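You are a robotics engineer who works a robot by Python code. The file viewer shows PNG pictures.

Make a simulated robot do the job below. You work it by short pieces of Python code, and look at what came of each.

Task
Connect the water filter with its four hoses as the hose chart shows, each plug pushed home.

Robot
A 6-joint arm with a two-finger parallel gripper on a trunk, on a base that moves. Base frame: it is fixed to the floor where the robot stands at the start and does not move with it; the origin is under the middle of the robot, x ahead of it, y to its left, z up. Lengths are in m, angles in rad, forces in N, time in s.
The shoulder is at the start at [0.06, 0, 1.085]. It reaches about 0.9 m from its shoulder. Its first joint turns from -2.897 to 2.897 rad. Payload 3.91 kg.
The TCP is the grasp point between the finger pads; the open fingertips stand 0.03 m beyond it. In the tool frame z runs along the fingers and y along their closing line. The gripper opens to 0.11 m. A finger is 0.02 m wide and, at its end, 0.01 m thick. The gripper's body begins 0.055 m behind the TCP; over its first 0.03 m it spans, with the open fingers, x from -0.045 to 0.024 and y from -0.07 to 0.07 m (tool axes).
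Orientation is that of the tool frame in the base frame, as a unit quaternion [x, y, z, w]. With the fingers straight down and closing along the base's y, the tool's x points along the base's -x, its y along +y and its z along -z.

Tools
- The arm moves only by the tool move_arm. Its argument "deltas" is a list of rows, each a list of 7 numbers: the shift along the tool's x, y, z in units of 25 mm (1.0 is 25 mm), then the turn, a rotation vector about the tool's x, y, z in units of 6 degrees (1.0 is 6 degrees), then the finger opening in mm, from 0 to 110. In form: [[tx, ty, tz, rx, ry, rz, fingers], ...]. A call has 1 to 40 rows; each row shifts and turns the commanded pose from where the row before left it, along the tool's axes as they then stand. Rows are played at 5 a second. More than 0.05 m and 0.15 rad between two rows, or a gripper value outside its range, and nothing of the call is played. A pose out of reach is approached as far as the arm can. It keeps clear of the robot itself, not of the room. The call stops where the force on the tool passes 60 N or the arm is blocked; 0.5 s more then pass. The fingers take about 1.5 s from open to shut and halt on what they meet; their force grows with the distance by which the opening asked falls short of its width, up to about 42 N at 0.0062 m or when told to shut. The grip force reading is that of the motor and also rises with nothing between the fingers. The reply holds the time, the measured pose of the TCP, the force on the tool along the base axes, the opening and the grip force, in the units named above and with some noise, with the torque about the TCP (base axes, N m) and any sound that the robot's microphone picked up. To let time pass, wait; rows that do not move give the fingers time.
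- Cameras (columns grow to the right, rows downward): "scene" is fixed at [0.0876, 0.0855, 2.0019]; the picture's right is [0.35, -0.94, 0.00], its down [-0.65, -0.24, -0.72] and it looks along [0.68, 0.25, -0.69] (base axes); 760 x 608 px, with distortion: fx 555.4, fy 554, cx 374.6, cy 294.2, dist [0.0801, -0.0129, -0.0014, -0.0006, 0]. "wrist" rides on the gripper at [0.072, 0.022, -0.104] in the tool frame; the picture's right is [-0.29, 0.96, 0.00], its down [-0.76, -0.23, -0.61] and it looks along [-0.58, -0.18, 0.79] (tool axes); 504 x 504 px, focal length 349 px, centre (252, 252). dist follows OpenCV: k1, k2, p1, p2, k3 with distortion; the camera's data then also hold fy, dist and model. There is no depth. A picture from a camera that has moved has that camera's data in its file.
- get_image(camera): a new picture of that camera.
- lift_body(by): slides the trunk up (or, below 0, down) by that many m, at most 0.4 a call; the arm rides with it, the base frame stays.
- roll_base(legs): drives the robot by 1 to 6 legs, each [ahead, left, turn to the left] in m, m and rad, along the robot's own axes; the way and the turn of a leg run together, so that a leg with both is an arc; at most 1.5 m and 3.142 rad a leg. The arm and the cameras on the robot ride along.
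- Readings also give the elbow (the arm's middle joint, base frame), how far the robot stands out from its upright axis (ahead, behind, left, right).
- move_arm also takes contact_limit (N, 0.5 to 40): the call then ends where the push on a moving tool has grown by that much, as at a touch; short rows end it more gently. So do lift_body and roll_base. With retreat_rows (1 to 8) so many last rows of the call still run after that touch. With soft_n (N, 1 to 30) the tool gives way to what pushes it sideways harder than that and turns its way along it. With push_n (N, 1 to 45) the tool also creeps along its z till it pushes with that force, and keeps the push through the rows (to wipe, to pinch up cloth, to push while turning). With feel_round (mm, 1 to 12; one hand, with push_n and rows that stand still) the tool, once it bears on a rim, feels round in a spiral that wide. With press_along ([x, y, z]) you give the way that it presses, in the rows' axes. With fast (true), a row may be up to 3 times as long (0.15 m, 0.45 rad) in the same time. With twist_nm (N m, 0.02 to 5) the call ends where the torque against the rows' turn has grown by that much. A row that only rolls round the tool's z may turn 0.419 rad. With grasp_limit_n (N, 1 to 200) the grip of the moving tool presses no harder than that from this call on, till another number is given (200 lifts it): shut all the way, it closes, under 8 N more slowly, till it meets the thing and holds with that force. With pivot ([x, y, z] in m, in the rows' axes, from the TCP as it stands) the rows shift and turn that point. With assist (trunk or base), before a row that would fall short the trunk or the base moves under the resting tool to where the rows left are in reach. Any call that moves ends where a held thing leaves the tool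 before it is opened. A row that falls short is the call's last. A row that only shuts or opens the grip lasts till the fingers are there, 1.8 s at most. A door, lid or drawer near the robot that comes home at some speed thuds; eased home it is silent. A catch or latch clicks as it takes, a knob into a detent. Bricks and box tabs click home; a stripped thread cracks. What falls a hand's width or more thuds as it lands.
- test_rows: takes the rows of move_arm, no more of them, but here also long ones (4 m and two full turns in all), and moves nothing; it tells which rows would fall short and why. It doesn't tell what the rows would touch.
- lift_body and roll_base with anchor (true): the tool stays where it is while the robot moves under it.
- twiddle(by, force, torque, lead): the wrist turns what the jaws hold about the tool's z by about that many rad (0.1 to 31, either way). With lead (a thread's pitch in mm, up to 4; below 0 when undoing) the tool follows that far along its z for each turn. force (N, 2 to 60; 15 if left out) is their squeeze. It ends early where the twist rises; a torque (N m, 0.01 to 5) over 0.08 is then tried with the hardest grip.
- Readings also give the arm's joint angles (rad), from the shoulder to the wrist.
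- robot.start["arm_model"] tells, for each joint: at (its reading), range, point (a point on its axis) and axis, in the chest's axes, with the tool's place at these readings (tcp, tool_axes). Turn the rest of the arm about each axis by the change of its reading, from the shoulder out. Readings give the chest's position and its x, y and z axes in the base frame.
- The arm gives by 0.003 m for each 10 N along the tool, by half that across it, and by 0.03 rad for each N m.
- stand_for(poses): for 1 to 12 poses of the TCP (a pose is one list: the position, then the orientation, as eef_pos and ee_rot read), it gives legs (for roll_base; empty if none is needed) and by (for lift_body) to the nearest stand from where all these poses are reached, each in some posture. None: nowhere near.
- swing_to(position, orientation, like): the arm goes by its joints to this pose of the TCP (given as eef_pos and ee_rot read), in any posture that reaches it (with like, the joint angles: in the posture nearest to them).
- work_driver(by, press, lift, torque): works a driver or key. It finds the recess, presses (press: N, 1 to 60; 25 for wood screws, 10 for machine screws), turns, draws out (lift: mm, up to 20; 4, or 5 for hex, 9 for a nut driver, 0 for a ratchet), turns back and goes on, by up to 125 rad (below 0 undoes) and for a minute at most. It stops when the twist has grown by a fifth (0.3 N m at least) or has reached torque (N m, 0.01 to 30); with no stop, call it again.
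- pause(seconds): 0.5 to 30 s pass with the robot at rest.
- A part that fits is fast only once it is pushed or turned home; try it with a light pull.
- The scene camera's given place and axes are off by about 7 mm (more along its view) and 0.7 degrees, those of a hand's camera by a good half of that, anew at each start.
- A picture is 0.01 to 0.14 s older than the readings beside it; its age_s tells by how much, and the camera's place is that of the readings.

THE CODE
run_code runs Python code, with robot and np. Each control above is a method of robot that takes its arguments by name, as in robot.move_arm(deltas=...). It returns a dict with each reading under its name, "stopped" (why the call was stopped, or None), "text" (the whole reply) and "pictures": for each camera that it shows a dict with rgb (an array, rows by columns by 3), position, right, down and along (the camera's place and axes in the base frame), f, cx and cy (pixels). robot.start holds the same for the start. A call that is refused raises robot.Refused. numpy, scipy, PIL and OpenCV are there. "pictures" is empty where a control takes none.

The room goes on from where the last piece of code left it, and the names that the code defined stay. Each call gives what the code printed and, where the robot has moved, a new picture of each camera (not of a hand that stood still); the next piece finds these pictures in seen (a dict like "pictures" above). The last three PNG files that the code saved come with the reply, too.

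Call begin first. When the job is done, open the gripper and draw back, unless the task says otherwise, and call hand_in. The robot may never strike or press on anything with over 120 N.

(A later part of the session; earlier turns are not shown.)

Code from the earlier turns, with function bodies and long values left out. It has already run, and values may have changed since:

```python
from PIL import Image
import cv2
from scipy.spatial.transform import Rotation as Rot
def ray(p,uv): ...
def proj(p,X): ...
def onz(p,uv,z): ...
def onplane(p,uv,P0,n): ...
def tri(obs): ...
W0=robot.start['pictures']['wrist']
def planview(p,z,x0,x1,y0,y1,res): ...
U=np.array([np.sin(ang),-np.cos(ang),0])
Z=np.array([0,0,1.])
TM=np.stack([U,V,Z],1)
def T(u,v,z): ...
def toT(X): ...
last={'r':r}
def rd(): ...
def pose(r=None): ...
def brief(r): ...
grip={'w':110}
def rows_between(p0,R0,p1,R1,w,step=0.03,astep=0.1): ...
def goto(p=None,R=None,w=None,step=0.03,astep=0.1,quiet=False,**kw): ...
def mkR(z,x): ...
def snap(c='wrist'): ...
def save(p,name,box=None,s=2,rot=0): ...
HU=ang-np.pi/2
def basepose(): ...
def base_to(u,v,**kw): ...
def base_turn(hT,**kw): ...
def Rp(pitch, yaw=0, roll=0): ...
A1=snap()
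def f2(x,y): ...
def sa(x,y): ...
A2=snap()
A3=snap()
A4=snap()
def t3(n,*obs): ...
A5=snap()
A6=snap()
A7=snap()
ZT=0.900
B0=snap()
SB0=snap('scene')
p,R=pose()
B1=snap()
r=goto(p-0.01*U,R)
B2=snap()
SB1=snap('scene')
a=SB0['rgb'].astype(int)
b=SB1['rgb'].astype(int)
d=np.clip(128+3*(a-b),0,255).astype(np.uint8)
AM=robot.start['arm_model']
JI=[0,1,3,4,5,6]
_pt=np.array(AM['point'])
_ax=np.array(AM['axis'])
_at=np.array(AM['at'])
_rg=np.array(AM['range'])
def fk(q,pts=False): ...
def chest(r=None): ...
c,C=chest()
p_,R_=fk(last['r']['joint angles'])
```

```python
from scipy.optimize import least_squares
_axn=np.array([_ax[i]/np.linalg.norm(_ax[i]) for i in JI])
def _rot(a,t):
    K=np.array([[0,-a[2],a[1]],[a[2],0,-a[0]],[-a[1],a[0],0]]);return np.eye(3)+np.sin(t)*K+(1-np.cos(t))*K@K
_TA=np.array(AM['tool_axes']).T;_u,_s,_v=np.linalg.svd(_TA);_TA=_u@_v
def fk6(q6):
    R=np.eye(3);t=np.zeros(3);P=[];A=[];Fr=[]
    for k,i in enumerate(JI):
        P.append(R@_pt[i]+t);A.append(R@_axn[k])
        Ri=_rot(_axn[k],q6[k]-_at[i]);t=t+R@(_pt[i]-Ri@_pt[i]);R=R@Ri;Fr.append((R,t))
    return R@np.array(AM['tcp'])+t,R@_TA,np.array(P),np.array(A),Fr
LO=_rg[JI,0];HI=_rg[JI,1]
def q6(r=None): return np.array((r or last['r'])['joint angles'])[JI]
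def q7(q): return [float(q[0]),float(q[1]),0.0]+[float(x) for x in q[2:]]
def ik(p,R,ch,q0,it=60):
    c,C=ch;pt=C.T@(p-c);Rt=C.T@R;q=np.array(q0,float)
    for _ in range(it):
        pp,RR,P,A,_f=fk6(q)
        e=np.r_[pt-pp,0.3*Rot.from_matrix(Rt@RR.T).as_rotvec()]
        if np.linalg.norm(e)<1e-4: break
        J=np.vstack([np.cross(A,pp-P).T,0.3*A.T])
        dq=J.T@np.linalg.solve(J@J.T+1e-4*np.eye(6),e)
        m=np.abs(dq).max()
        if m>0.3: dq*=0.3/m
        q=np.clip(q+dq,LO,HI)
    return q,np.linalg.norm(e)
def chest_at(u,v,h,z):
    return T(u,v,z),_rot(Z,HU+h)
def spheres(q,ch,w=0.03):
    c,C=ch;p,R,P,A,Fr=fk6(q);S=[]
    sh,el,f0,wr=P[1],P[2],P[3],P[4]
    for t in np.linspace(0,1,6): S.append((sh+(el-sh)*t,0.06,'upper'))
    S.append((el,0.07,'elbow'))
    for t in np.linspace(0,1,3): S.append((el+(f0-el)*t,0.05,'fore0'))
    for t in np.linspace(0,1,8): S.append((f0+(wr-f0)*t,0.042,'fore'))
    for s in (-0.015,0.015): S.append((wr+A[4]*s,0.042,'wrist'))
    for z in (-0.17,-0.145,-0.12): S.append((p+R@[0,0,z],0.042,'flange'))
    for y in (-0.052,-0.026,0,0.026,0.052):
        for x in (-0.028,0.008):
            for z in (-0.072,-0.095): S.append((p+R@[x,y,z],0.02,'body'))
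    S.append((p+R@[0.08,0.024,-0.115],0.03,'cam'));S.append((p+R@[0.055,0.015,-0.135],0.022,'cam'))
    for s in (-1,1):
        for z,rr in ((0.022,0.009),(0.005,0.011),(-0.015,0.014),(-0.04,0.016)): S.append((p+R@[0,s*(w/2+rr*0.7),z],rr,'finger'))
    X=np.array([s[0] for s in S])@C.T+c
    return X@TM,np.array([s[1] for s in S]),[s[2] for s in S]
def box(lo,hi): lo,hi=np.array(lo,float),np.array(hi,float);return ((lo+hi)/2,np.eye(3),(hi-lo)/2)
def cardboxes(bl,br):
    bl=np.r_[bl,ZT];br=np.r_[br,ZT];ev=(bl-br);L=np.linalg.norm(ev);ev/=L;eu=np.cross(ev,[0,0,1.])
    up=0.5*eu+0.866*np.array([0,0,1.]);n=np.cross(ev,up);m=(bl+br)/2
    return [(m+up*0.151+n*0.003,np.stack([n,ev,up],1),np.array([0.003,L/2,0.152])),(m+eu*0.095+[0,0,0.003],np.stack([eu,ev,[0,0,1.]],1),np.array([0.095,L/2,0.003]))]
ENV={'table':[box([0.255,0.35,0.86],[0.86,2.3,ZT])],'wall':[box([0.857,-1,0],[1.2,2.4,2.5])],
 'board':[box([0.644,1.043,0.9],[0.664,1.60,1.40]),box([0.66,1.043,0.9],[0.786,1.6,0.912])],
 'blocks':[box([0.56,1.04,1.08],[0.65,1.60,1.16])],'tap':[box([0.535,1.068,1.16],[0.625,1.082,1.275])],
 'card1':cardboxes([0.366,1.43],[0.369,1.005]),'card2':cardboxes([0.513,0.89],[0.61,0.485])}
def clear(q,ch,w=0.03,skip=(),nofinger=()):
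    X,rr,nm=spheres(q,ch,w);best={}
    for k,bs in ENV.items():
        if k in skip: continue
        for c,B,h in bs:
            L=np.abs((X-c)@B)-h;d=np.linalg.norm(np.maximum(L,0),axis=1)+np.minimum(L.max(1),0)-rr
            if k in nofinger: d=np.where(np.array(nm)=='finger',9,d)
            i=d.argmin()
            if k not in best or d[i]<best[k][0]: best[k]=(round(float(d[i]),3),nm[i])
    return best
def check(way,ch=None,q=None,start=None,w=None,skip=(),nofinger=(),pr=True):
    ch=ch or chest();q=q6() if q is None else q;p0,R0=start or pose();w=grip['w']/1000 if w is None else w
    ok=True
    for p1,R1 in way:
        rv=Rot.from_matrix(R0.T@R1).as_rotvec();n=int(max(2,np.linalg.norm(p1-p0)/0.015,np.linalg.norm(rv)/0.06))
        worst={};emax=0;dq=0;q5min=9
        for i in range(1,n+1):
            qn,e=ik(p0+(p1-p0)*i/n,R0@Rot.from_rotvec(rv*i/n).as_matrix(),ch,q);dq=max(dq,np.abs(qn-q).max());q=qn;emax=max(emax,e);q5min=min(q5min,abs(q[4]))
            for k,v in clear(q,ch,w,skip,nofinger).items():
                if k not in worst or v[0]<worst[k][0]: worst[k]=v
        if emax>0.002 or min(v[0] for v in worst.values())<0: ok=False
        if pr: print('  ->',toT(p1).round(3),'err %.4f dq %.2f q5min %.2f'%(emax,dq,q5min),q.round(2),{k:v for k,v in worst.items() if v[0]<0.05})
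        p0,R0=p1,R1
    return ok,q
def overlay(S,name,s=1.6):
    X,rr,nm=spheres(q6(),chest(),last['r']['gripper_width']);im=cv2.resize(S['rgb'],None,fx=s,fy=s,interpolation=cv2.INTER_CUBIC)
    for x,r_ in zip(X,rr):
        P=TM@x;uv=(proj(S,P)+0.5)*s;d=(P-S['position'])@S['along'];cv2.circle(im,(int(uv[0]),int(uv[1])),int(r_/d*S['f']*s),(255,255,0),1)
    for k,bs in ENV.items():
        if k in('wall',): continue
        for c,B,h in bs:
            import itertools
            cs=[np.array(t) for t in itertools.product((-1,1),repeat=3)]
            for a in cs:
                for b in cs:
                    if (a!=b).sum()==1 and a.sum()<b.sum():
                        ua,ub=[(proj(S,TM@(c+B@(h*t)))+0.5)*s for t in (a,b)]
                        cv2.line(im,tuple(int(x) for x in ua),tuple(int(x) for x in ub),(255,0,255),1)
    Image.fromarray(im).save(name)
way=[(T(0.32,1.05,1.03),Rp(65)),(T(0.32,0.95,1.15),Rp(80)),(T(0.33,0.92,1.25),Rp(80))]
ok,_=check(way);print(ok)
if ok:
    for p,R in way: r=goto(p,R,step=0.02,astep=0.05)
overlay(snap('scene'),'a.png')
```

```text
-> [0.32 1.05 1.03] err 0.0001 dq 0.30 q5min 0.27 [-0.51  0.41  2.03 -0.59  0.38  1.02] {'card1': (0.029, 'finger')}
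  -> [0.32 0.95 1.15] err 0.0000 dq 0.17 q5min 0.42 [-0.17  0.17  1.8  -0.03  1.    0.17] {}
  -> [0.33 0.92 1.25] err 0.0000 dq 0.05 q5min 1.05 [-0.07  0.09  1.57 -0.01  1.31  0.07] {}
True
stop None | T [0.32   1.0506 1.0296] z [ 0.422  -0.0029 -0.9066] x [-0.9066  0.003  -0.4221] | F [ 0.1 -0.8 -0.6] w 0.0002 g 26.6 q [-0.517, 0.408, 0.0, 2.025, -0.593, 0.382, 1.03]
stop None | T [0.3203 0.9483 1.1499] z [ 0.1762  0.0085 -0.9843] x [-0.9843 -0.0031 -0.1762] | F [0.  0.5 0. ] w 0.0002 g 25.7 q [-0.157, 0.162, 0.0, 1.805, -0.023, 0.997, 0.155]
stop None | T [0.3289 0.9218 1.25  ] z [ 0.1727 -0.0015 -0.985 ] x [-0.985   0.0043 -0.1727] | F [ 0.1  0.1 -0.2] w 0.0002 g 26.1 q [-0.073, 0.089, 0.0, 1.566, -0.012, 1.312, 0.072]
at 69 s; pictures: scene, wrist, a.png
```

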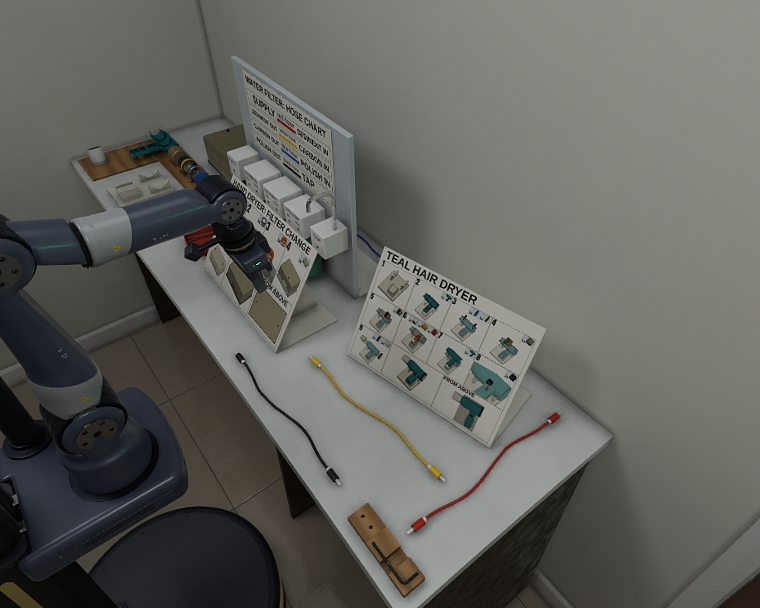

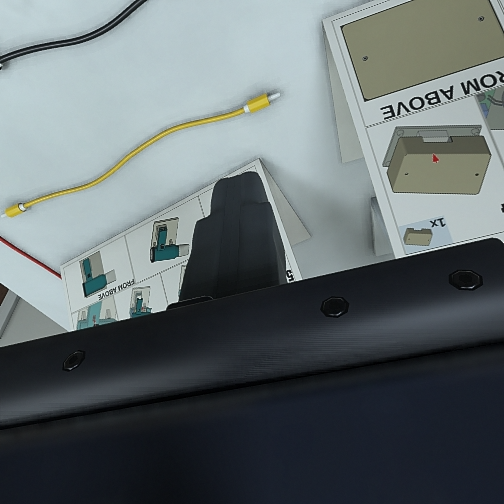

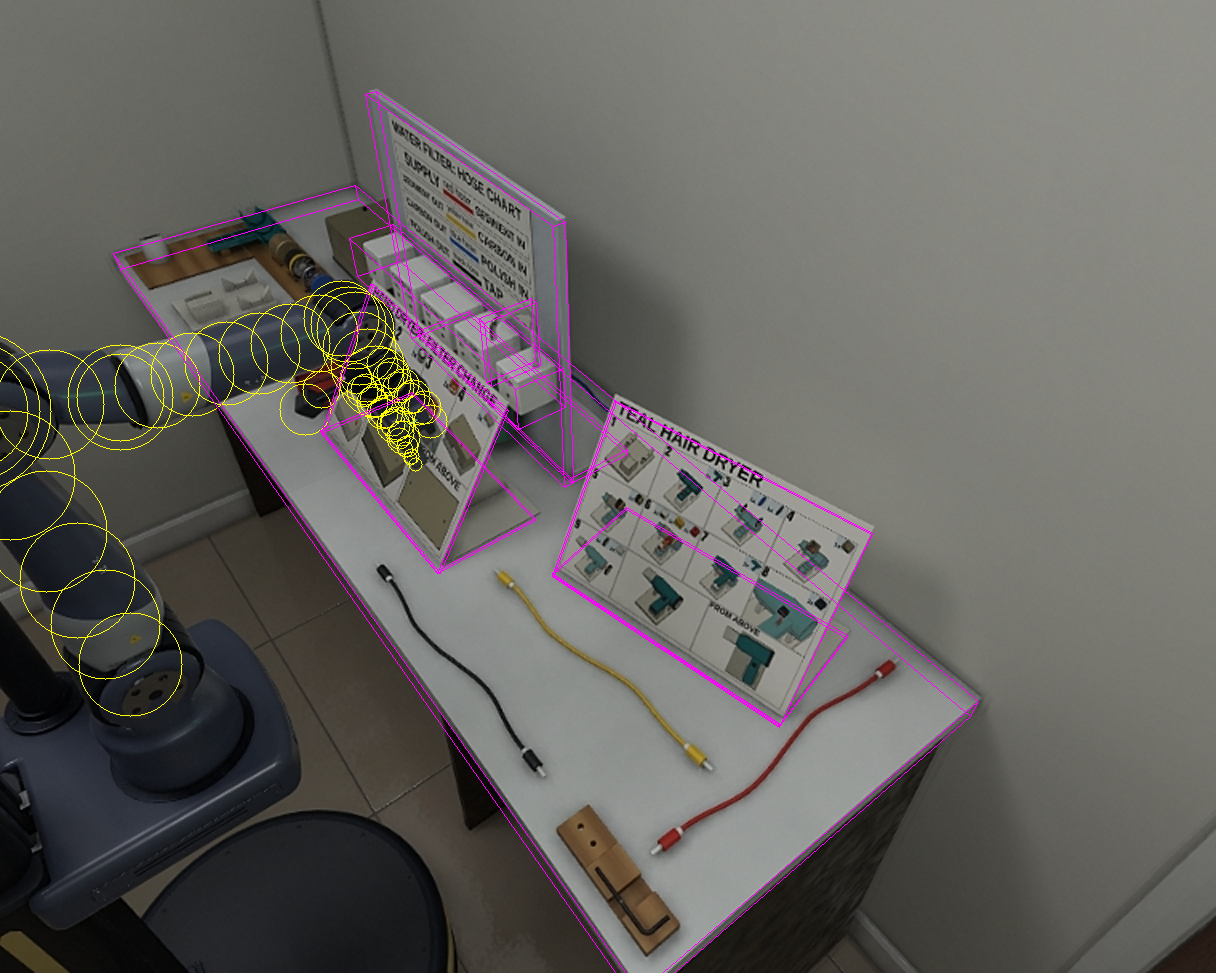

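```python
p0_,R0_=np.array(robot.start['eef_pos']),Rot.from_quat(robot.start['ee_rot']).as_matrix()
def camR(P): return np.stack([P['right'],P['down'],P['along']],1)
cs=[]
def snapp():
    r=robot.get_image(camera='wrist');P=dict(r['pictures']['wrist'])
    if 'eef_pos' in r: last['r']={**last['r'],**{k:v for k,v in r.items() if k not in('pictures',)}}
    P['tool']=pose();return P
P=snapp();print(robot.get_image(camera='wrist').keys())
p,R=P['tool'];CT=R.T@(P['position']-p);CR=R.T@camR(P);print(CT,CR)
print(R0_.T@(W0['position']-p0_),R0_.T@camR(W0))
def lookat(cam,tgt,roll=0,pix=(252,130),up=None):
    d=CR@np.array([(pix[0]-252)/349.2,(pix[1]-252)/349.2,1]);d/=np.linalg.norm(d)
    A=mkR(d,[1,0,0]);B=mkR(tgt-cam,-Z if up is None else up)@_rot(np.array([0,0,1.]),np.radians(roll))
    R=B@A.T;return cam-R@CT,R
tg=T(0.63,0.72,1.02)
way=[lookat(T(*c),tg,ro) for c,ro in [((0.30,0.85,1.28),0),((0.36,0.75,1.22),-40),((0.40,0.68,1.27),-90),((0.42,0.72,1.30),-130),((0.38,0.62,1.25),-60),((0.38,0.70,1.18),0),((0.36,0.8,1.25),45),((0.42,0.8,1.28),90),((0.44,0.76,1.32),130),((0.36,0.8,1.32),60)]]
ok,_=check(way,w=0.11);print(ok)
```

```text
dict_keys(['stopped', 'text', 'taken', 'pictures'])
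[ 0.0714  0.0187 -0.1043] [[-0.291  -0.7597 -0.5816]
 [ 0.9567 -0.2318 -0.1758]
 [-0.0013 -0.6076  0.7942]]
[ 0.0736  0.022  -0.1031] [[-0.2922 -0.7589 -0.5819]
 [ 0.9564 -0.2321 -0.1775]
 [-0.0004 -0.6084  0.7937]]
  -> [0.408 0.798 1.237] err 0.0000 dq 0.07 q5min 0.69 [0.21 0.13 1.68 0.   0.69 0.12] {}
  -> [0.479 0.754 1.175] err 0.0001 dq 0.06 q5min 0.53 [ 0.25  0.4   1.55 -0.06  0.53 -0.73] {}
  -> [0.482 0.731 1.187] err 0.0001 dq 0.07 q5min 0.49 [ 0.3   0.4   1.55  0.01  0.49 -1.93] {}
  -> [0.48  0.754 1.192] err 0.0000 dq 0.05 q5min 0.38 [ 0.21  0.36  1.63 -0.38  0.38 -2.07] {}
  -> [0.472 0.686 1.19 ] err 0.0000 dq 0.08 q5min 0.39 [ 0.5   0.46  1.43  0.49  0.73 -2.11] {}
  -> [0.503 0.701 1.145] err 0.0001 dq 0.06 q5min 0.72 [ 0.49  0.59  1.4   0.71  0.72 -1.06] {}
  -> [0.453 0.739 1.188] err 0.0001 dq 0.07 q5min 0.60 [ 0.46  0.35  1.63  0.75  0.6  -0.02] {}
  -> [0.475 0.74  1.182] err 0.0001 dq 0.06 q5min 0.46 [0.42 0.39 1.65 0.87 0.46 0.74] {}
  -> [0.475 0.73  1.201] err 0.0000 dq 0.08 q5min 0.46 [0.43 0.37 1.61 0.79 0.49 1.42] {}
  -> [0.437 0.739 1.238] err 0.0001 dq 0.06 q5min 0.51 [0.48 0.28 1.55 0.63 0.8  0.41] {}
True
at 69 s; pictures: none, as the robot has not moved
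```

```python
for i in range(5):
    r=rd();P=snap();p,R=pose();c,C=chest();pf,Rf=fk(r['joint angles'])
    print(p,r['ee_rot'],P['position'],R.T@(P['position']-p),c+C@pf-p,r['robot x, y, heading'],r['chest position'])
r=robot.move_arm(deltas=[[0,0,0,0,0,0,110]]);grip['w']=110;last['r']=r
print(r.keys(),r['pictures'].keys())
```

```text
[0.7754 0.5972 1.2499] [0.283, 0.955, -0.025, 0.083] [0.7116 0.6612 1.3402] [ 0.0714  0.0188 -0.1042] [-0.0009 -0.0013  0.0006] [0.4005, 0.8121, -0.577] [0.4022, 0.8101, 1.1454]
[0.7754 0.5972 1.2499] [0.283, 0.955, -0.025, 0.083] [0.7116 0.6611 1.3402] [ 0.0714  0.0187 -0.1042] [-0.0009 -0.0013  0.0006] [0.4005, 0.8121, -0.577] [0.4022, 0.8101, 1.1454]
[0.7754 0.5972 1.2499] [0.283, 0.955, -0.025, 0.083] [0.7116 0.6612 1.3402] [ 0.0714  0.0188 -0.1042] [-0.0009 -0.0013  0.0006] [0.4005, 0.8121, -0.577] [0.4022, 0.8101, 1.1454]
[0.7754 0.5972 1.2499] [0.283, 0.955, -0.025, 0.083] [0.7116 0.6612 1.3402] [ 0.0714  0.0188 -0.1042] [-0.0009 -0.0013  0.0006] [0.4005, 0.8121, -0.577] [0.4022, 0.8101, 1.1454]
[0.7754 0.5972 1.2499] [0.283, 0.955, -0.025, 0.083] [0.7116 0.6612 1.3402] [ 0.0714  0.0188 -0.1042] [-0.0009 -0.0013  0.0006] [0.4005, 0.8121, -0.577] [0.4022, 0.8101, 1.1454]
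dict_keys(['stopped', 'text', 'clock', 'eef_pos', 'ee_rot', 'force', 'mean force', 'ft_torque', 'gripper_width', 'grasp_force', 'joint angles', 'elbow', "joints allow a turn about the tool's z of", 'trunk travel left (down, up)', 'robot x, y, heading', 'stands out', 'chest position', 'chest axes', 'pictures']) dict_keys([])
at 73 s; pictures: scene, wrist
```

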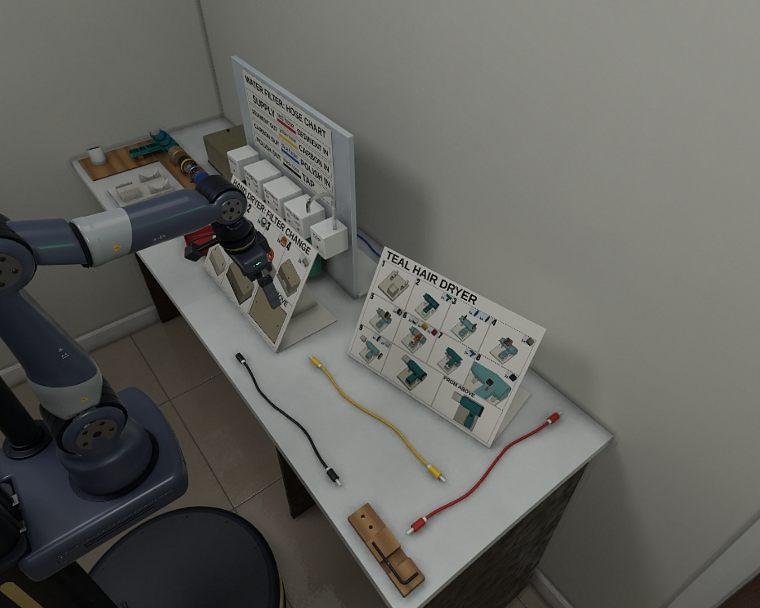

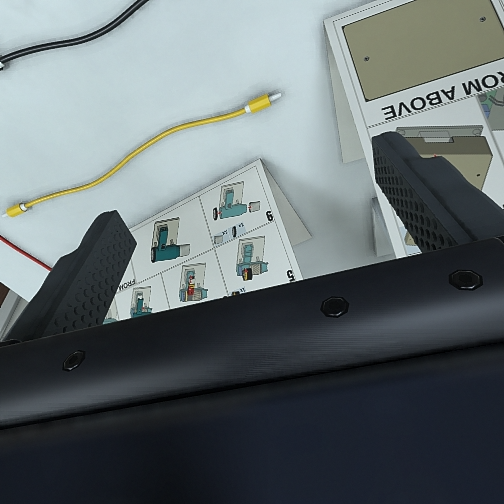

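```python
def snapp():
    r=rd();P=dict(snap());P['tool']=pose();P['q']=r['joint angles'];P['ch']=chest();return P
CAL=[snapp()]
for p,R in way:
    r=goto(p,R,quiet=True)
    P=snapp();CAL.append(P);p,R=P['tool'];c,C=P['ch'];pf,Rf=fk(P['q'])
    print(R.T@(P['position']-p),'base-frame diff',P['position']-p-R@[0.072,0.022,-0.104],'fk',c+C@pf-p,Rot.from_matrix(CR.T@R.T@camR(P)).as_rotvec())
Image.fromarray(np.vstack([np.hstack([c['rgb'][:350] for c in CAL[1+i*4:5+i*4]]) for i in range(2)])).save('a.png')
```

```text
[ 0.0727  0.0211 -0.1042] base-frame diff [-0.0011 -0.     -0.0003] fk [ 0.0001 -0.001   0.0017] [-0.0003 -0.0021 -0.001 ]
[ 0.0721  0.02   -0.1049] base-frame diff [-0.0008 -0.0014  0.0016] fk [-0.0012 -0.0005  0.0016] [ 0.0006  0.0011 -0.0012]
[ 0.0745  0.0232 -0.1046] base-frame diff [-0.0026 -0.0013  0.0002] fk [-0.0014 -0.      0.0016] [ 0.0002  0.0019 -0.0033]
[ 0.0748  0.0228 -0.1033] base-frame diff [-0.0008 -0.0028  0.0009] fk [-0.0003 -0.0016  0.0012] [-0.0013 -0.002  -0.0032]
[ 0.0735  0.021  -0.1035] base-frame diff [-0.0002 -0.0019 -0.    ] fk [-0.0002 -0.0007  0.002 ] [ 0.0014 -0.0005 -0.0005]
[ 0.0724  0.0207 -0.1037] base-frame diff [-0.0007 -0.0011 -0.0006] fk [-0.0014 -0.0005  0.0013] [-0.0022 -0.0051 -0.0018]
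[ 0.0706  0.0226 -0.1033] base-frame diff [ 0.0008 -0.0014  0.0003] fk [ 0.0001 -0.0008  0.002 ] [-0.0005  0.0017 -0.0017]
[ 0.0704  0.0212 -0.1041] base-frame diff [-0.0015 -0.0007 -0.0009] fk [-0.002  -0.0011  0.0009] [ 0.0009 -0.0009 -0.001 ]
[ 0.0713  0.0233 -0.1039] base-frame diff [-0.0006 -0.0014  0.0002] fk [-0.0015 -0.0008  0.0003] [-0.0011 -0.0001 -0.0016]
[ 0.0698  0.021  -0.105 ] base-frame diff [-0.002  -0.0017  0.0003] fk [-0.0016 -0.0011  0.0003] [-0.      0.0006 -0.0012]
at 103 s; pictures: scene, wrist
```

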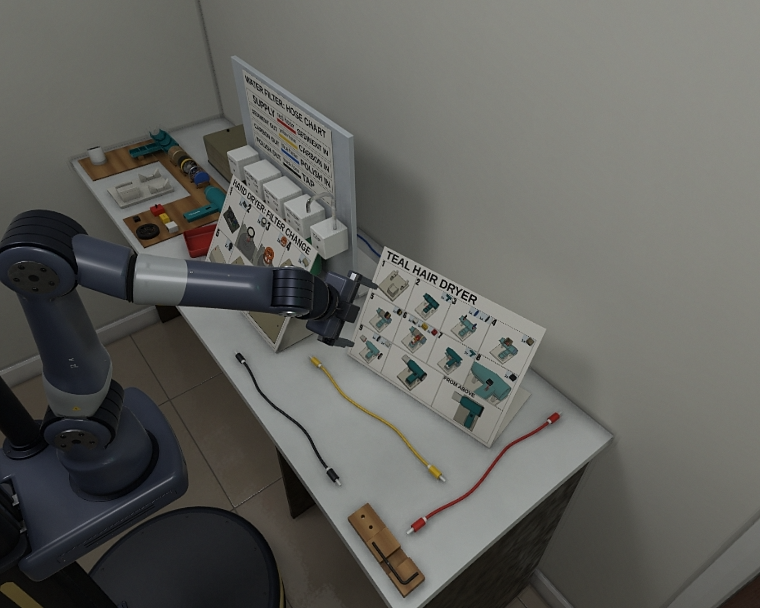

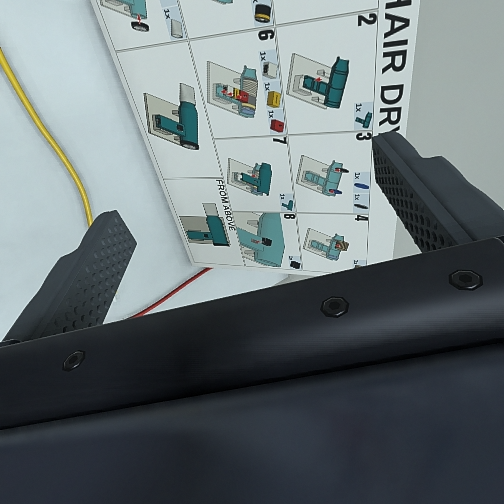

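```python
GM=np.zeros((504,504),np.uint8)
cv2.fillPoly(GM,[np.array([(0,0),(503,0),(503,195),(445,150),(385,122),(364,132),(366,190),(410,250),(105,312),(145,243),(115,202),(95,208),(50,255),(0,335)])],255)
def projN(P,X,pos=None,Rc=None):
    pos=P['position'] if pos is None else pos;Rc=camR(P) if Rc is None else Rc
    c=(X-pos)@Rc;return np.stack([252+349.2*c[...,0]/c[...,2],252+349.2*c[...,1]/c[...,2]],-1)
def rectify(P,O,e1,e2,n1,n2,res,mask=GM):
    a,b=np.meshgrid(np.arange(n1)*res,np.arange(n2)*res)
    X=O+a[...,None]*e1+b[...,None]*e2;uv=projN(P,X).astype(np.float32)
    return cv2.remap(P['rgb'],uv[...,0],uv[...,1],cv2.INTER_CUBIC),cv2.remap(mask,uv[...,0],uv[...,1],cv2.INTER_NEAREST)
c,B,h=ENV['card2'][0];O=TM@(c+B[:,1]*h[1]+B[:,2]*h[2]-B[:,0]*h[0]);e1=-TM@B[:,1];e2=-TM@B[:,2];res=0.0007
RE=[rectify(P,O,e1,e2,600,430,res) for P in CAL]
G=[cv2.cvtColor(a,cv2.COLOR_RGB2GRAY) for a,m in RE]
ref=1
pts=cv2.goodFeaturesToTrack(G[ref],200,0.03,14,mask=cv2.erode(RE[ref][1],np.ones((41,41))))[:,0]
obs=[]
for j,(x,y) in enumerate(pts.round().astype(int)):
    if min(x,y)<32 or x>567 or y>397: continue
    tp=G[ref][y-14:y+15,x-14:x+15]
    for i in range(len(CAL)):
        if RE[i][1][y-24:y+25,x-24:x+25].min()==0: continue
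        m=cv2.matchTemplate(G[i][y-30:y+31,x-30:x+31],tp,cv2.TM_CCOEFF_NORMED);_,mv,_,(a,b)=cv2.minMaxLoc(m)
        if mv<0.85 or min(a,b)<1 or max(a,b)>31: continue
        da=0.5*(m[b,a-1]-m[b,a+1])/(m[b,a-1]-2*mv+m[b,a+1]);db=0.5*(m[b-1,a]-m[b+1,a])/(m[b-1,a]-2*mv+m[b+1,a])
        X=O+(x-16+a+da)*res*e1+(y-16+b+db)*res*e2;obs.append((j,i,*projN(CAL[i],X)))
obs=np.array(obs);js=[j for j in np.unique(obs[:,0]) if (obs[:,0]==j).sum()>=5];obs=obs[np.isin(obs[:,0],js)]
print(len(js),len(obs),np.bincount(obs[:,1].astype(int)))
oj=np.searchsorted(js,obs[:,0]);oi=obs[:,1].astype(int)
def resid(x,poses):
    pos=np.array([p+R@x[:3] for p,R in poses]);Rc=np.array([R@Rot.from_rotvec(x[3:6]).as_matrix() for p,R in poses])
    d=np.c_[(obs[:,2:]-252)/349.2,np.ones(len(obs))];d=np.einsum('nij,nj->ni',Rc[oi],d);d/=np.linalg.norm(d,axis=1)[:,None]
    M=np.eye(3)-d[:,:,None]*d[:,None,:];A=np.zeros((len(js),3,3));b=np.zeros((len(js),3))
    np.add.at(A,oj,M);np.add.at(b,oj,np.einsum('nij,nj->ni',M,pos[oi]));X=np.linalg.solve(A,b[...,None])[...,0]
    c=np.einsum('nji,nj->ni',Rc[oi],X[oj]-pos[oi]);return (252+349.2*c[:,:2]/c[:,2:]-obs[:,2:]).ravel()
CT0=np.array([0.072,0.022,-0.104])
def fkpose(P):
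    c,C=P['ch'];pf,Rf=fk(P['q']);return c+C@pf,C@Rf
for nm,poses in [('stated',[(P['position'],camR(P)) for P in CAL]),('tcp',[(P['tool'][0]+P['tool'][1]@CT0,P['tool'][1]@CR) for P in CAL]),('fk',[(fkpose(P)[0]+fkpose(P)[1]@CT0,fkpose(P)[1]@CR) for P in CAL])]:
    s=least_squares(resid,np.zeros(6),args=(poses,),loss='soft_l1',f_scale=0.5,x_scale=0.01)
    print(nm,'before',resid(np.zeros(6),poses).std().round(3),'after',s.fun.std().round(3),np.median(np.abs(s.fun)).round(3),s.x,'tool',CR@s.x[:3])
    if nm=='stated': XC=s.x.copy()
```

```text
75 458 [11 75 72  1  1 56 58 74 31  4 75]
stated before 2.903 after 0.795 0.545 [ 0.0039  0.0009 -0.0001 -0.0077  0.0043  0.0021] tool [-0.0017  0.0036 -0.0006]
tcp before 2.728 after 0.685 0.273 [ 0.0038  0.0025 -0.0013 -0.0065  0.0028  0.0045] tool [-0.0022  0.0033 -0.0025]
fk before 2.603 after 0.566 0.212 [ 0.0054  0.0031  0.0007 -0.0024 -0.0001 -0.0019] tool [-0.0044  0.0043 -0.0013]
at 103 s; pictures: none, as the robot has not moved
```

```python
def avgpose(P):
    p1,R1=P['tool'];R2=camR(P)@CR.T;p2=P['position']-R2@CT0
    return (p1+p2)/2,Rot.from_matrix([R1,R2]).mean().as_matrix()
CTc=CT0+np.array([-0.002,0.0035,-0.0015]);CRc=CR@Rot.from_rotvec([-0.007,0.0035,0.003]).as_matrix()
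def fix(P):
    Q=dict(P)
    if 'tool' in P: p,R=avgpose(P)
    else: R=camR(P)@CR.T;p=P['position']-R@CT0
    Rc=R@CRc;Q.update(position=p+R@CTc,right=Rc[:,0],down=Rc[:,1],along=Rc[:,2]);Q['tp']=(p,R);return Q
# plane from present points
def points(poses):
    pos=np.array([p for p,R in poses]);Rc=np.array([R for p,R in poses])
    d=np.c_[(obs[:,2:]-252)/349.2,np.ones(len(obs))];d=np.einsum('nij,nj->ni',Rc[oi],d);d/=np.linalg.norm(d,axis=1)[:,None]
    M=np.eye(3)-d[:,:,None]*d[:,None,:];A=np.zeros((len(js),3,3));b=np.zeros((len(js),3))
    np.add.at(A,oj,M);np.add.at(b,oj,np.einsum('nij,nj->ni',M,pos[oi]));return np.linalg.solve(A,b[...,None])[...,0]
CF=[fix(P) for P in CAL];X=points([(P['position'],camR(P)) for P in CF]);m=X.mean(0);n=np.linalg.svd(X-m)[2][2]
O=O-n*((O-m)@n);e1=e1-n*(e1@n);e1/=np.linalg.norm(e1);e2=e2-n*(e2@n)-e1*(e1@e2);e2/=np.linalg.norm(e2);print(toT(n))
RE=[rectify(P,O,e1,e2,600,430,res) for P in CF];G=[cv2.cvtColor(a,cv2.COLOR_RGB2GRAY) for a,m in RE]
obs=[];J=0
for ref in (1,3):
  pts=cv2.goodFeaturesToTrack(G[ref],120,0.03,18,mask=cv2.erode(RE[ref][1],np.ones((41,41))))[:,0]
  for (x,y) in pts.round().astype(int):
    if min(x,y)<32 or x>567 or y>397: continue
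    tp=G[ref][y-14:y+15,x-14:x+15];J+=1
    for i in range(len(CAL)):
        if RE[i][1][y-20:y+21,x-20:x+21].min()==0: continue
        m=cv2.matchTemplate(G[i][y-30:y+31,x-30:x+31],tp,cv2.TM_CCOEFF_NORMED);_,mv,_,(a,b)=cv2.minMaxLoc(m)
        if mv<0.8 or min(a,b)<1 or max(a,b)>31: continue
        da=0.5*(m[b,a-1]-m[b,a+1])/(m[b,a-1]-2*mv+m[b,a+1]);db=0.5*(m[b-1,a]-m[b+1,a])/(m[b-1,a]-2*mv+m[b+1,a])
        obs.append((J,i,*projN(CF[i],O+(x-16+a+da)*res*e1+(y-16+b+db)*res*e2)))
obs=np.array(obs);js=[j for j in np.unique(obs[:,0]) if (obs[:,0]==j).sum()>=5];obs=obs[np.isin(obs[:,0],js)]
oj=np.searchsorted(js,obs[:,0]);oi=obs[:,1].astype(int);print(len(js),np.bincount(oi))
N=len(CAL)
def res2(x,tp,f=349.2):
    poses=[(p+x[6+6*i:9+6*i],Rot.from_rotvec(x[9+6*i:12+6*i]).as_matrix()@R) for i,(p,R) in enumerate(tp)]
    poses=[(p+R@CT0,R@CR) for p,R in poses]
    return np.r_[resid(x[:6],poses)/0.3,(x[6:].reshape(-1,6)/([0.0006]*3+[0.0015]*3)).ravel(),x[:3]/0.004,x[3:6]/0.007]
for nm,tp in [('avg',[avgpose(P) for P in CAL]),('tcp',[P['tool'] for P in CAL]),('fk',[fkpose(P) for P in CAL])]:
    s=least_squares(res2,np.zeros(6+6*N),args=(tp,),loss='soft_l1',x_scale=0.001)
    sd=np.sqrt(np.diag(np.linalg.inv(s.jac.T@s.jac)))[:6]
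    print(nm,'px',(0.3*np.median(np.abs(s.fun[:2*len(obs)]))).round(3),'tool',CR@s.x[:3],s.x[3:6],'sd',sd,'pose dev',s.x[6:].reshape(-1,6).std(0))
    if nm=='avg': XC=s.x[:6].copy()
```

```text
[ 0.8408  0.1841 -0.5091]
160 [ 31 149 130 139 118 134  95 124 121 122 126]
avg px 0.031 tool [-0.0035  0.0026 -0.0031] [-0.001   0.0055  0.0029] sd [0.0003 0.0008 0.0014 0.0007 0.0015 0.0026] pose dev [0.0003 0.0003 0.0004 0.0007 0.0005 0.0005]
tcp px 0.031 tool [-0.0034  0.0026 -0.0037] [-0.0011  0.005   0.0025] sd [0.0003 0.0008 0.0014 0.0007 0.0015 0.0026] pose dev [0.0005 0.0004 0.0003 0.0008 0.0008 0.0009]
fk px 0.032 tool [-0.0034  0.0024 -0.0023] [-0.0012  0.0061  0.0008] sd [0.0003 0.0008 0.0014 0.0007 0.0015 0.0026] pose dev [0.0003 0.0001 0.0003 0.0008 0.0008 0.0007]
at 103 s; pictures: none, as the robot has not moved
```

```python
CTc=CT0+CR@XC[:3];CRc=CR@Rot.from_rotvec(XC[3:6]).as_matrix()
def toolcam(rgb=None): return dict(position=CTc,right=CRc[:,0],down=CRc[:,1],along=CRc[:,2],f=349.2,cx=252,cy=252,rgb=rgb)
TC=toolcam()
def drawpts(im,P,pts,s,box,col=(255,0,0)):
    for X in pts:
        uv=(proj(P,X)+0.5-np.array(box[:2]))*s;cv2.circle(im,(int(round(uv[0])),int(round(uv[1]))),3,col,-1)
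def crop(P,box,s,gamma=1.0):
    im=P['rgb'][box[1]:box[3],box[0]:box[2]]
    im=cv2.resize(im,None,fx=s,fy=s,interpolation=cv2.INTER_CUBIC)
    return (255*(im/255.)**gamma).astype(np.uint8)
bx=(0,110,504,350)
i1=crop(CAL[0] if False else A6,bx,3,0.6)
drawpts(i1,TC,[np.array([x,y,z]) for x in(-0.01,0.01) for y in(-0.055,0.055) for z in (0.03,0.02,0.01,0,-0.01,-0.02)],3,bx)
i2=crop(A7,bx,3,0.6)
drawpts(i2,TC,[np.array([x,y,z]) for x in(0.01,) for y in(0,) for z in (0.03,0.02,0.01,0,-0.01,-0.02,-0.03)]+[np.array([0.01,y,0.03]) for y in(-0.01,0.01)],3,bx)
Image.fromarray(np.vstack([i1,i2])).save('a.png')
```

```text
at 103 s; pictures: a.png
```

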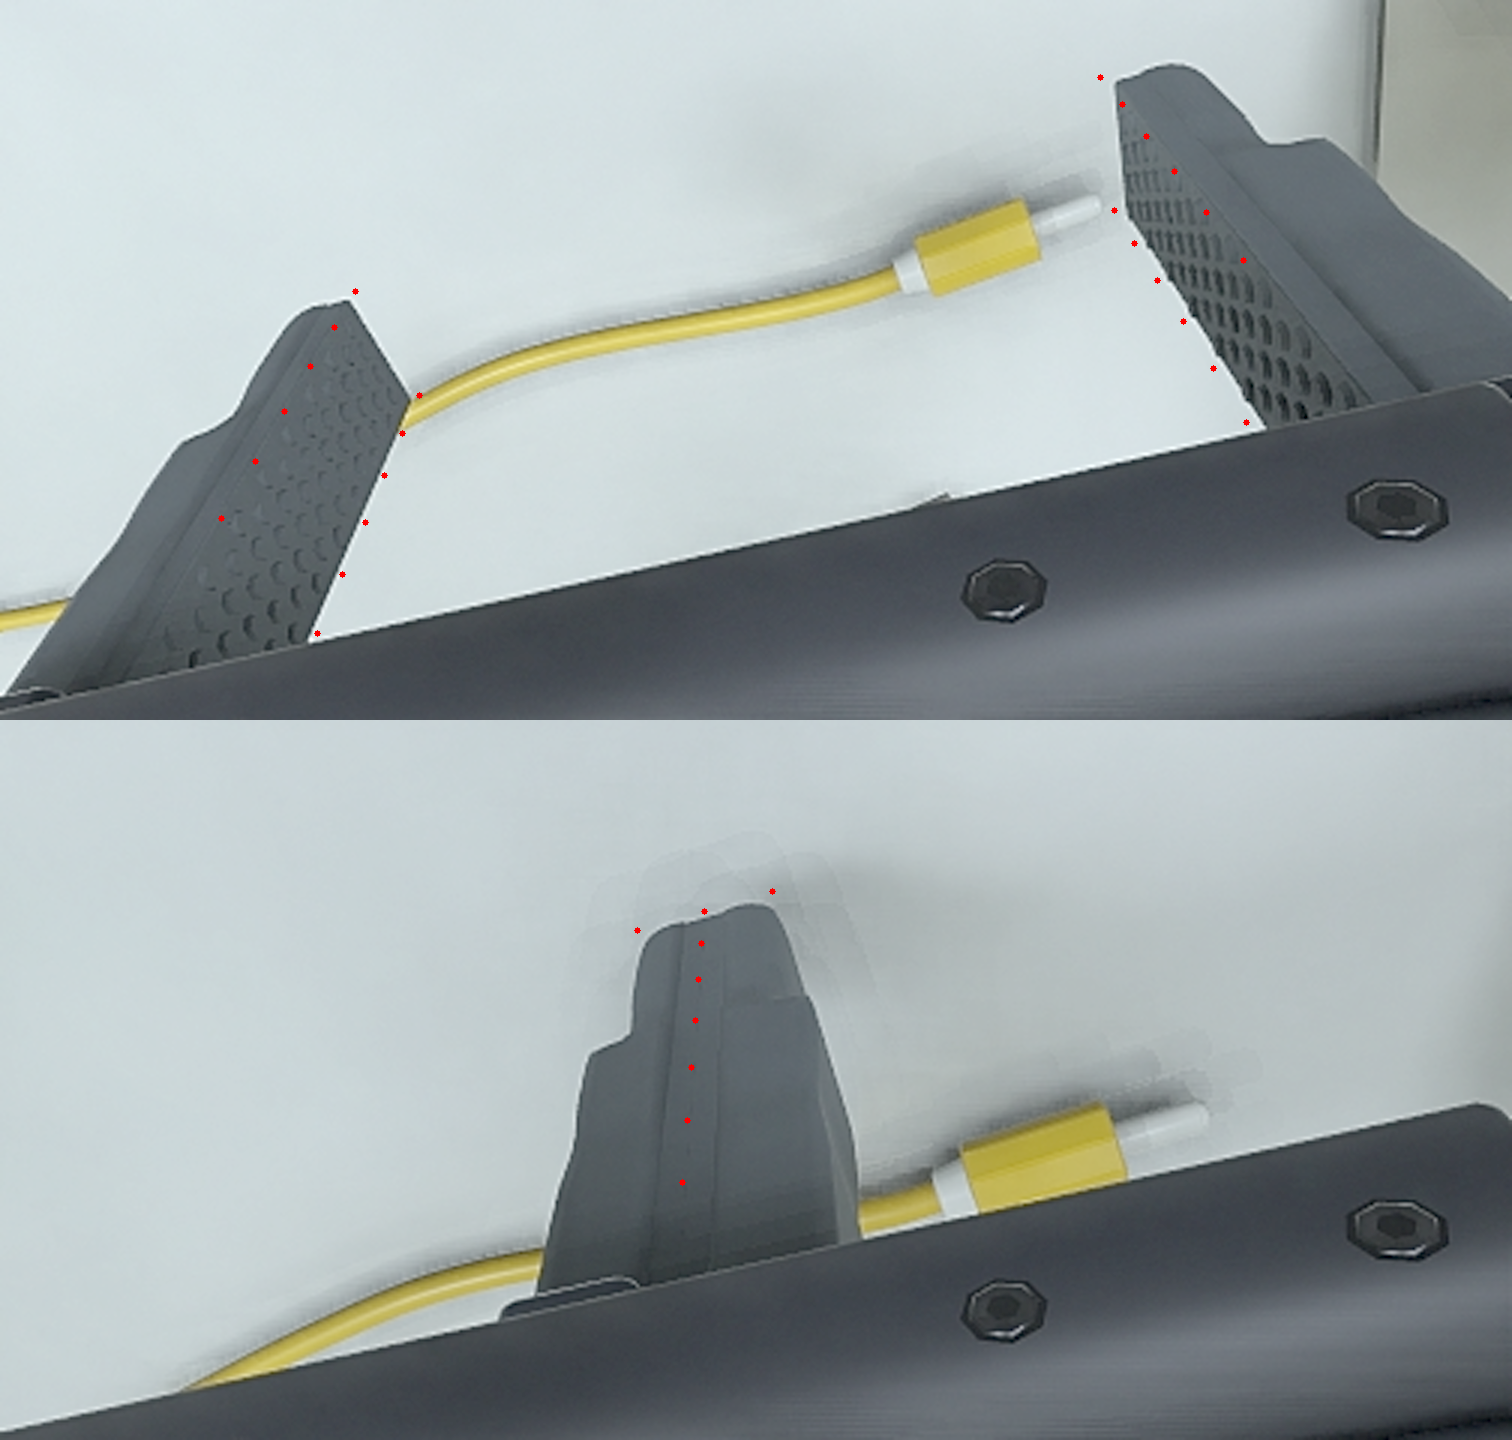

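```python
d=np.array([0,0,0.025])-CTc;CTc=CTc+0.0023*d/np.linalg.norm(d);TC=toolcam()
def shot():
    return fix(snapp())
def go(way,step=0.03,astep=0.1,force=False,quiet=True,**ck):
    ok,_=check(way,pr=False,**ck)
    if not ok and not force:
        check(way,**ck);raise RuntimeError('path not clear')
    for p,R in way:
        r=goto(p,R,step=step,astep=astep,quiet=True)
        if r['stopped']: raise RuntimeError('stopped')
        pe=np.linalg.norm(pose()[0]-p)
        if pe>0.005: print('off by',pe);brief(r)
    brief(r);return r
def up(P,name,s=2,box=(0,0,504,350),gamma=1.0):
    Image.fromarray(crop(P,box,s,gamma)[::-1,::-1]).save(name)
w1=lookat(T(0.36,0.78,1.22),T(0.50,1.05,1.0),0)
go([w1]);C1=shot();up(C1,'a.png')
w2=lookat(T(0.40,0.80,1.24),T(0.56,1.1,1.12),0)
go([w2]);C2=shot();up(C2,'b.png')
```

```text
stop None | T [0.424  0.8824 1.1775] z [ 0.189   0.5656 -0.8027] x [-0.3737 -0.7145 -0.5915] | F [ 0.1 -0.1  0. ] w 0.1102 g 0.0 q [0.295, 0.471, 0.0, 1.438, 0.67, 1.29, -1.637]
stop None | T [0.4684 0.9087 1.2338] z [ 0.2913  0.751  -0.5926] x [-0.277  -0.5267 -0.8037] | F [ 0.2 -0.5 -0.4] w 0.1102 g 0.0 q [0.302, 0.518, 0.0, 1.325, 0.963, 1.361, -1.691]
at 110 s; pictures: scene, wrist, a.png, b.png
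```

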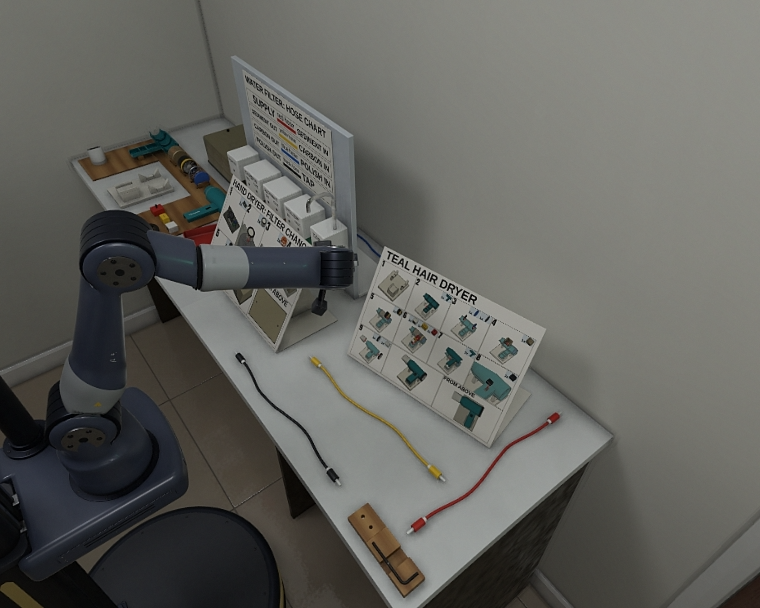

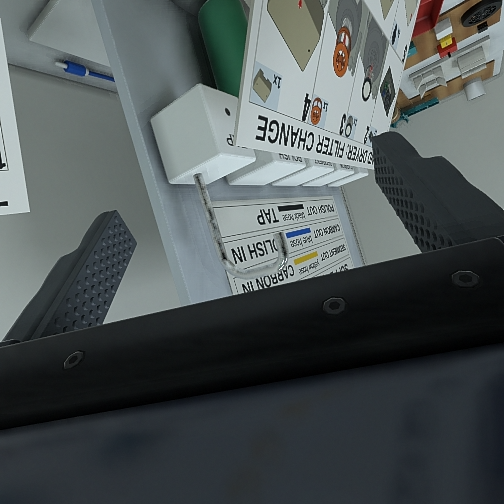

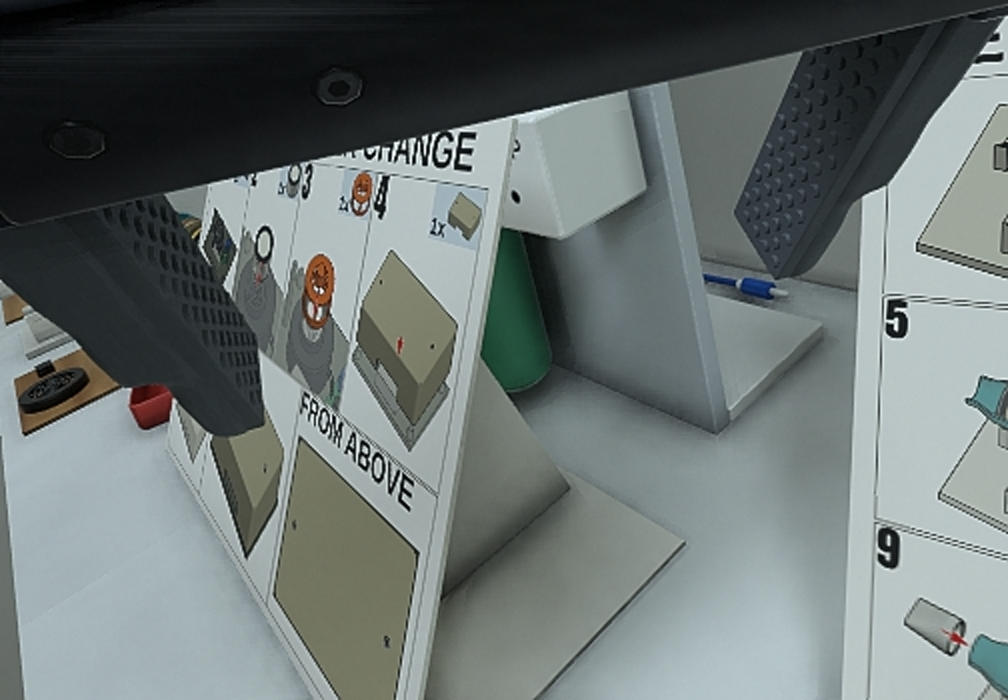

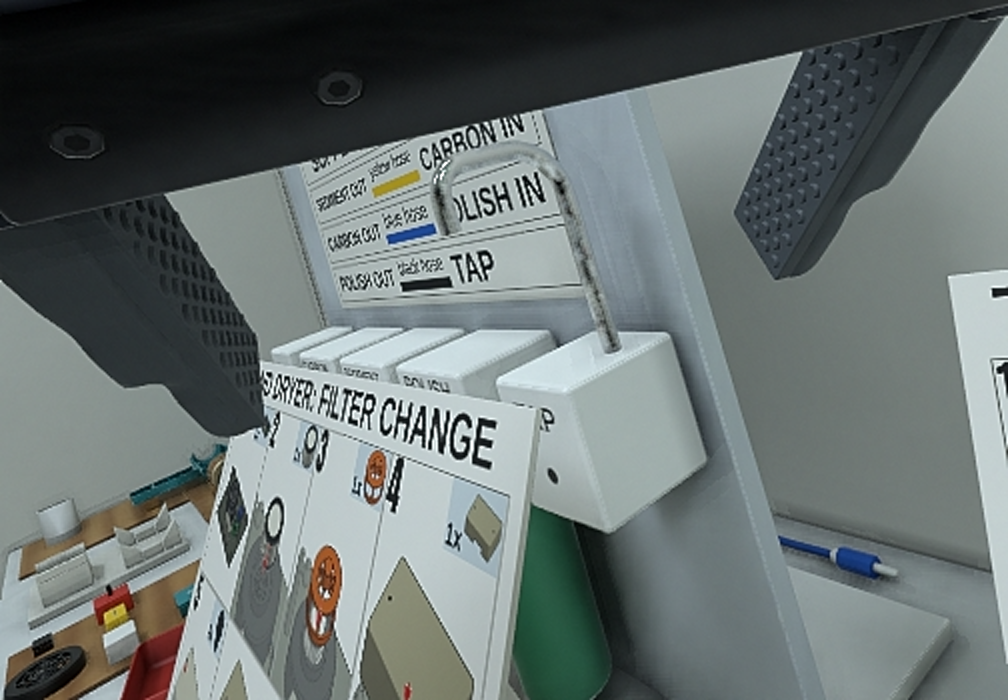

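```python
def fu(x,y,s=2,box=(0,0,504,350)): return (box[2]-x/s-0.5,box[3]-y/s-0.5)
F4=fix(A4);F3=fix(A3);F1=fix(A1);F2=fix(A2);F5=fix(A5);F6=fix(A6)
t3('tap port',(C1,fu(516,197)),(C2,fu(553,476)),(F4,f2(184,881)))
t3('tap port',(C1,fu(516,197)),(C2,fu(553,476)))
t3('card1 tr',(C2,fu(533,408)),(F4,f2(323,930)))
t3('card1 tr old',(F4,f2(323,930)),(F1,f2(940,739)),(F2,f2(929,692)))
t3('card1 tl old',(F1,f2(280,966)),(F2,f2(266,913)))
t3('card2 tl',(C2,fu(948,275)),(F4,f2(495,604)),(F3,f2(505,857)))
t3('tap blk br',(C1,fu(560,237)),(C2,fu(610,532)),(F4,f2(224,895)))
t3('tap blk tl',(C2,fu(497,378)),(F4,f2(76,845)))
t3('foot',(C1,fu(823,324)),(C2,fu(950,619)),(F4,f2(369,695)))
for P,a,b in [(C1,(740,285),(774,291)),(C2,(836,556),(876,567))]: print('blue body',toT(onz(P,fu(*a),0.908)),toT(onz(P,fu(*b),0.908)))
print('board',toT(onz(C1,fu(717,433),0.9)),toT(onz(C1,fu(728,420),0.9)),'wall',toT(onz(C2,fu(800,518),0.9)),toT(onz(C2,fu(980,570),0.9)),toT(onz(C1,fu(840,288),0.9)))
print('card foot',toT(onz(C1,fu(685,542),0.903)),'rib',toT(onz(C1,fu(569,488),0.903)),'green',toT(onz(C1,fu(520,392),0.9)))
print('table front',toT(onz(C1,fu(10,560),0.9)),toT(onz(C1,fu(22,695),0.9)))
```

```text
tap port [0.5717 1.0968 1.1001] [0.0002, 0.0003, 0.0004]
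tap port [0.5721 1.0979 1.0996] [0.0001, 0.0001]
card1 tr [0.5208 1.0109 1.1669] [0.0003, 0.0003]
card1 tr old [0.5231 1.012  1.1636] [0.001, 0.0009, 0.0018]
card1 tl old [0.524  1.4324 1.162 ] [0.0007, 0.0007]
card2 tl [0.661  0.9328 1.1662] [0.0013, 0.0011, 0.001]
tap blk br [0.5811 1.0842 1.0695] [0.0039, 0.004, 0.0075]
tap blk tl [0.5738 1.126  1.1479] [0.0005, 0.0005]
foot [0.7831 1.05   0.9133] [0.0012, 0.0011, 0.0008]
blue body [0.8142 1.1446 0.908 ] [0.817  1.1129 0.908 ]
blue body [0.8159 1.146  0.908 ] [0.817 1.116 0.908]
board [0.6502 1.0535 0.9   ] [0.6649 1.0551 0.9   ] wall [0.8592 1.2065 0.9   ] [0.8551 1.0653 0.9   ] [0.8553 1.0758 0.9   ]
card foot [0.5642 1.0128 0.903 ] rib [0.5533 1.0973 0.903 ] green [0.6048 1.2121 0.9   ]
table front [0.2434 1.4053 0.9   ] [0.2446 1.2499 0.9   ]
at 110 s; pictures: none, as the robot has not moved
```

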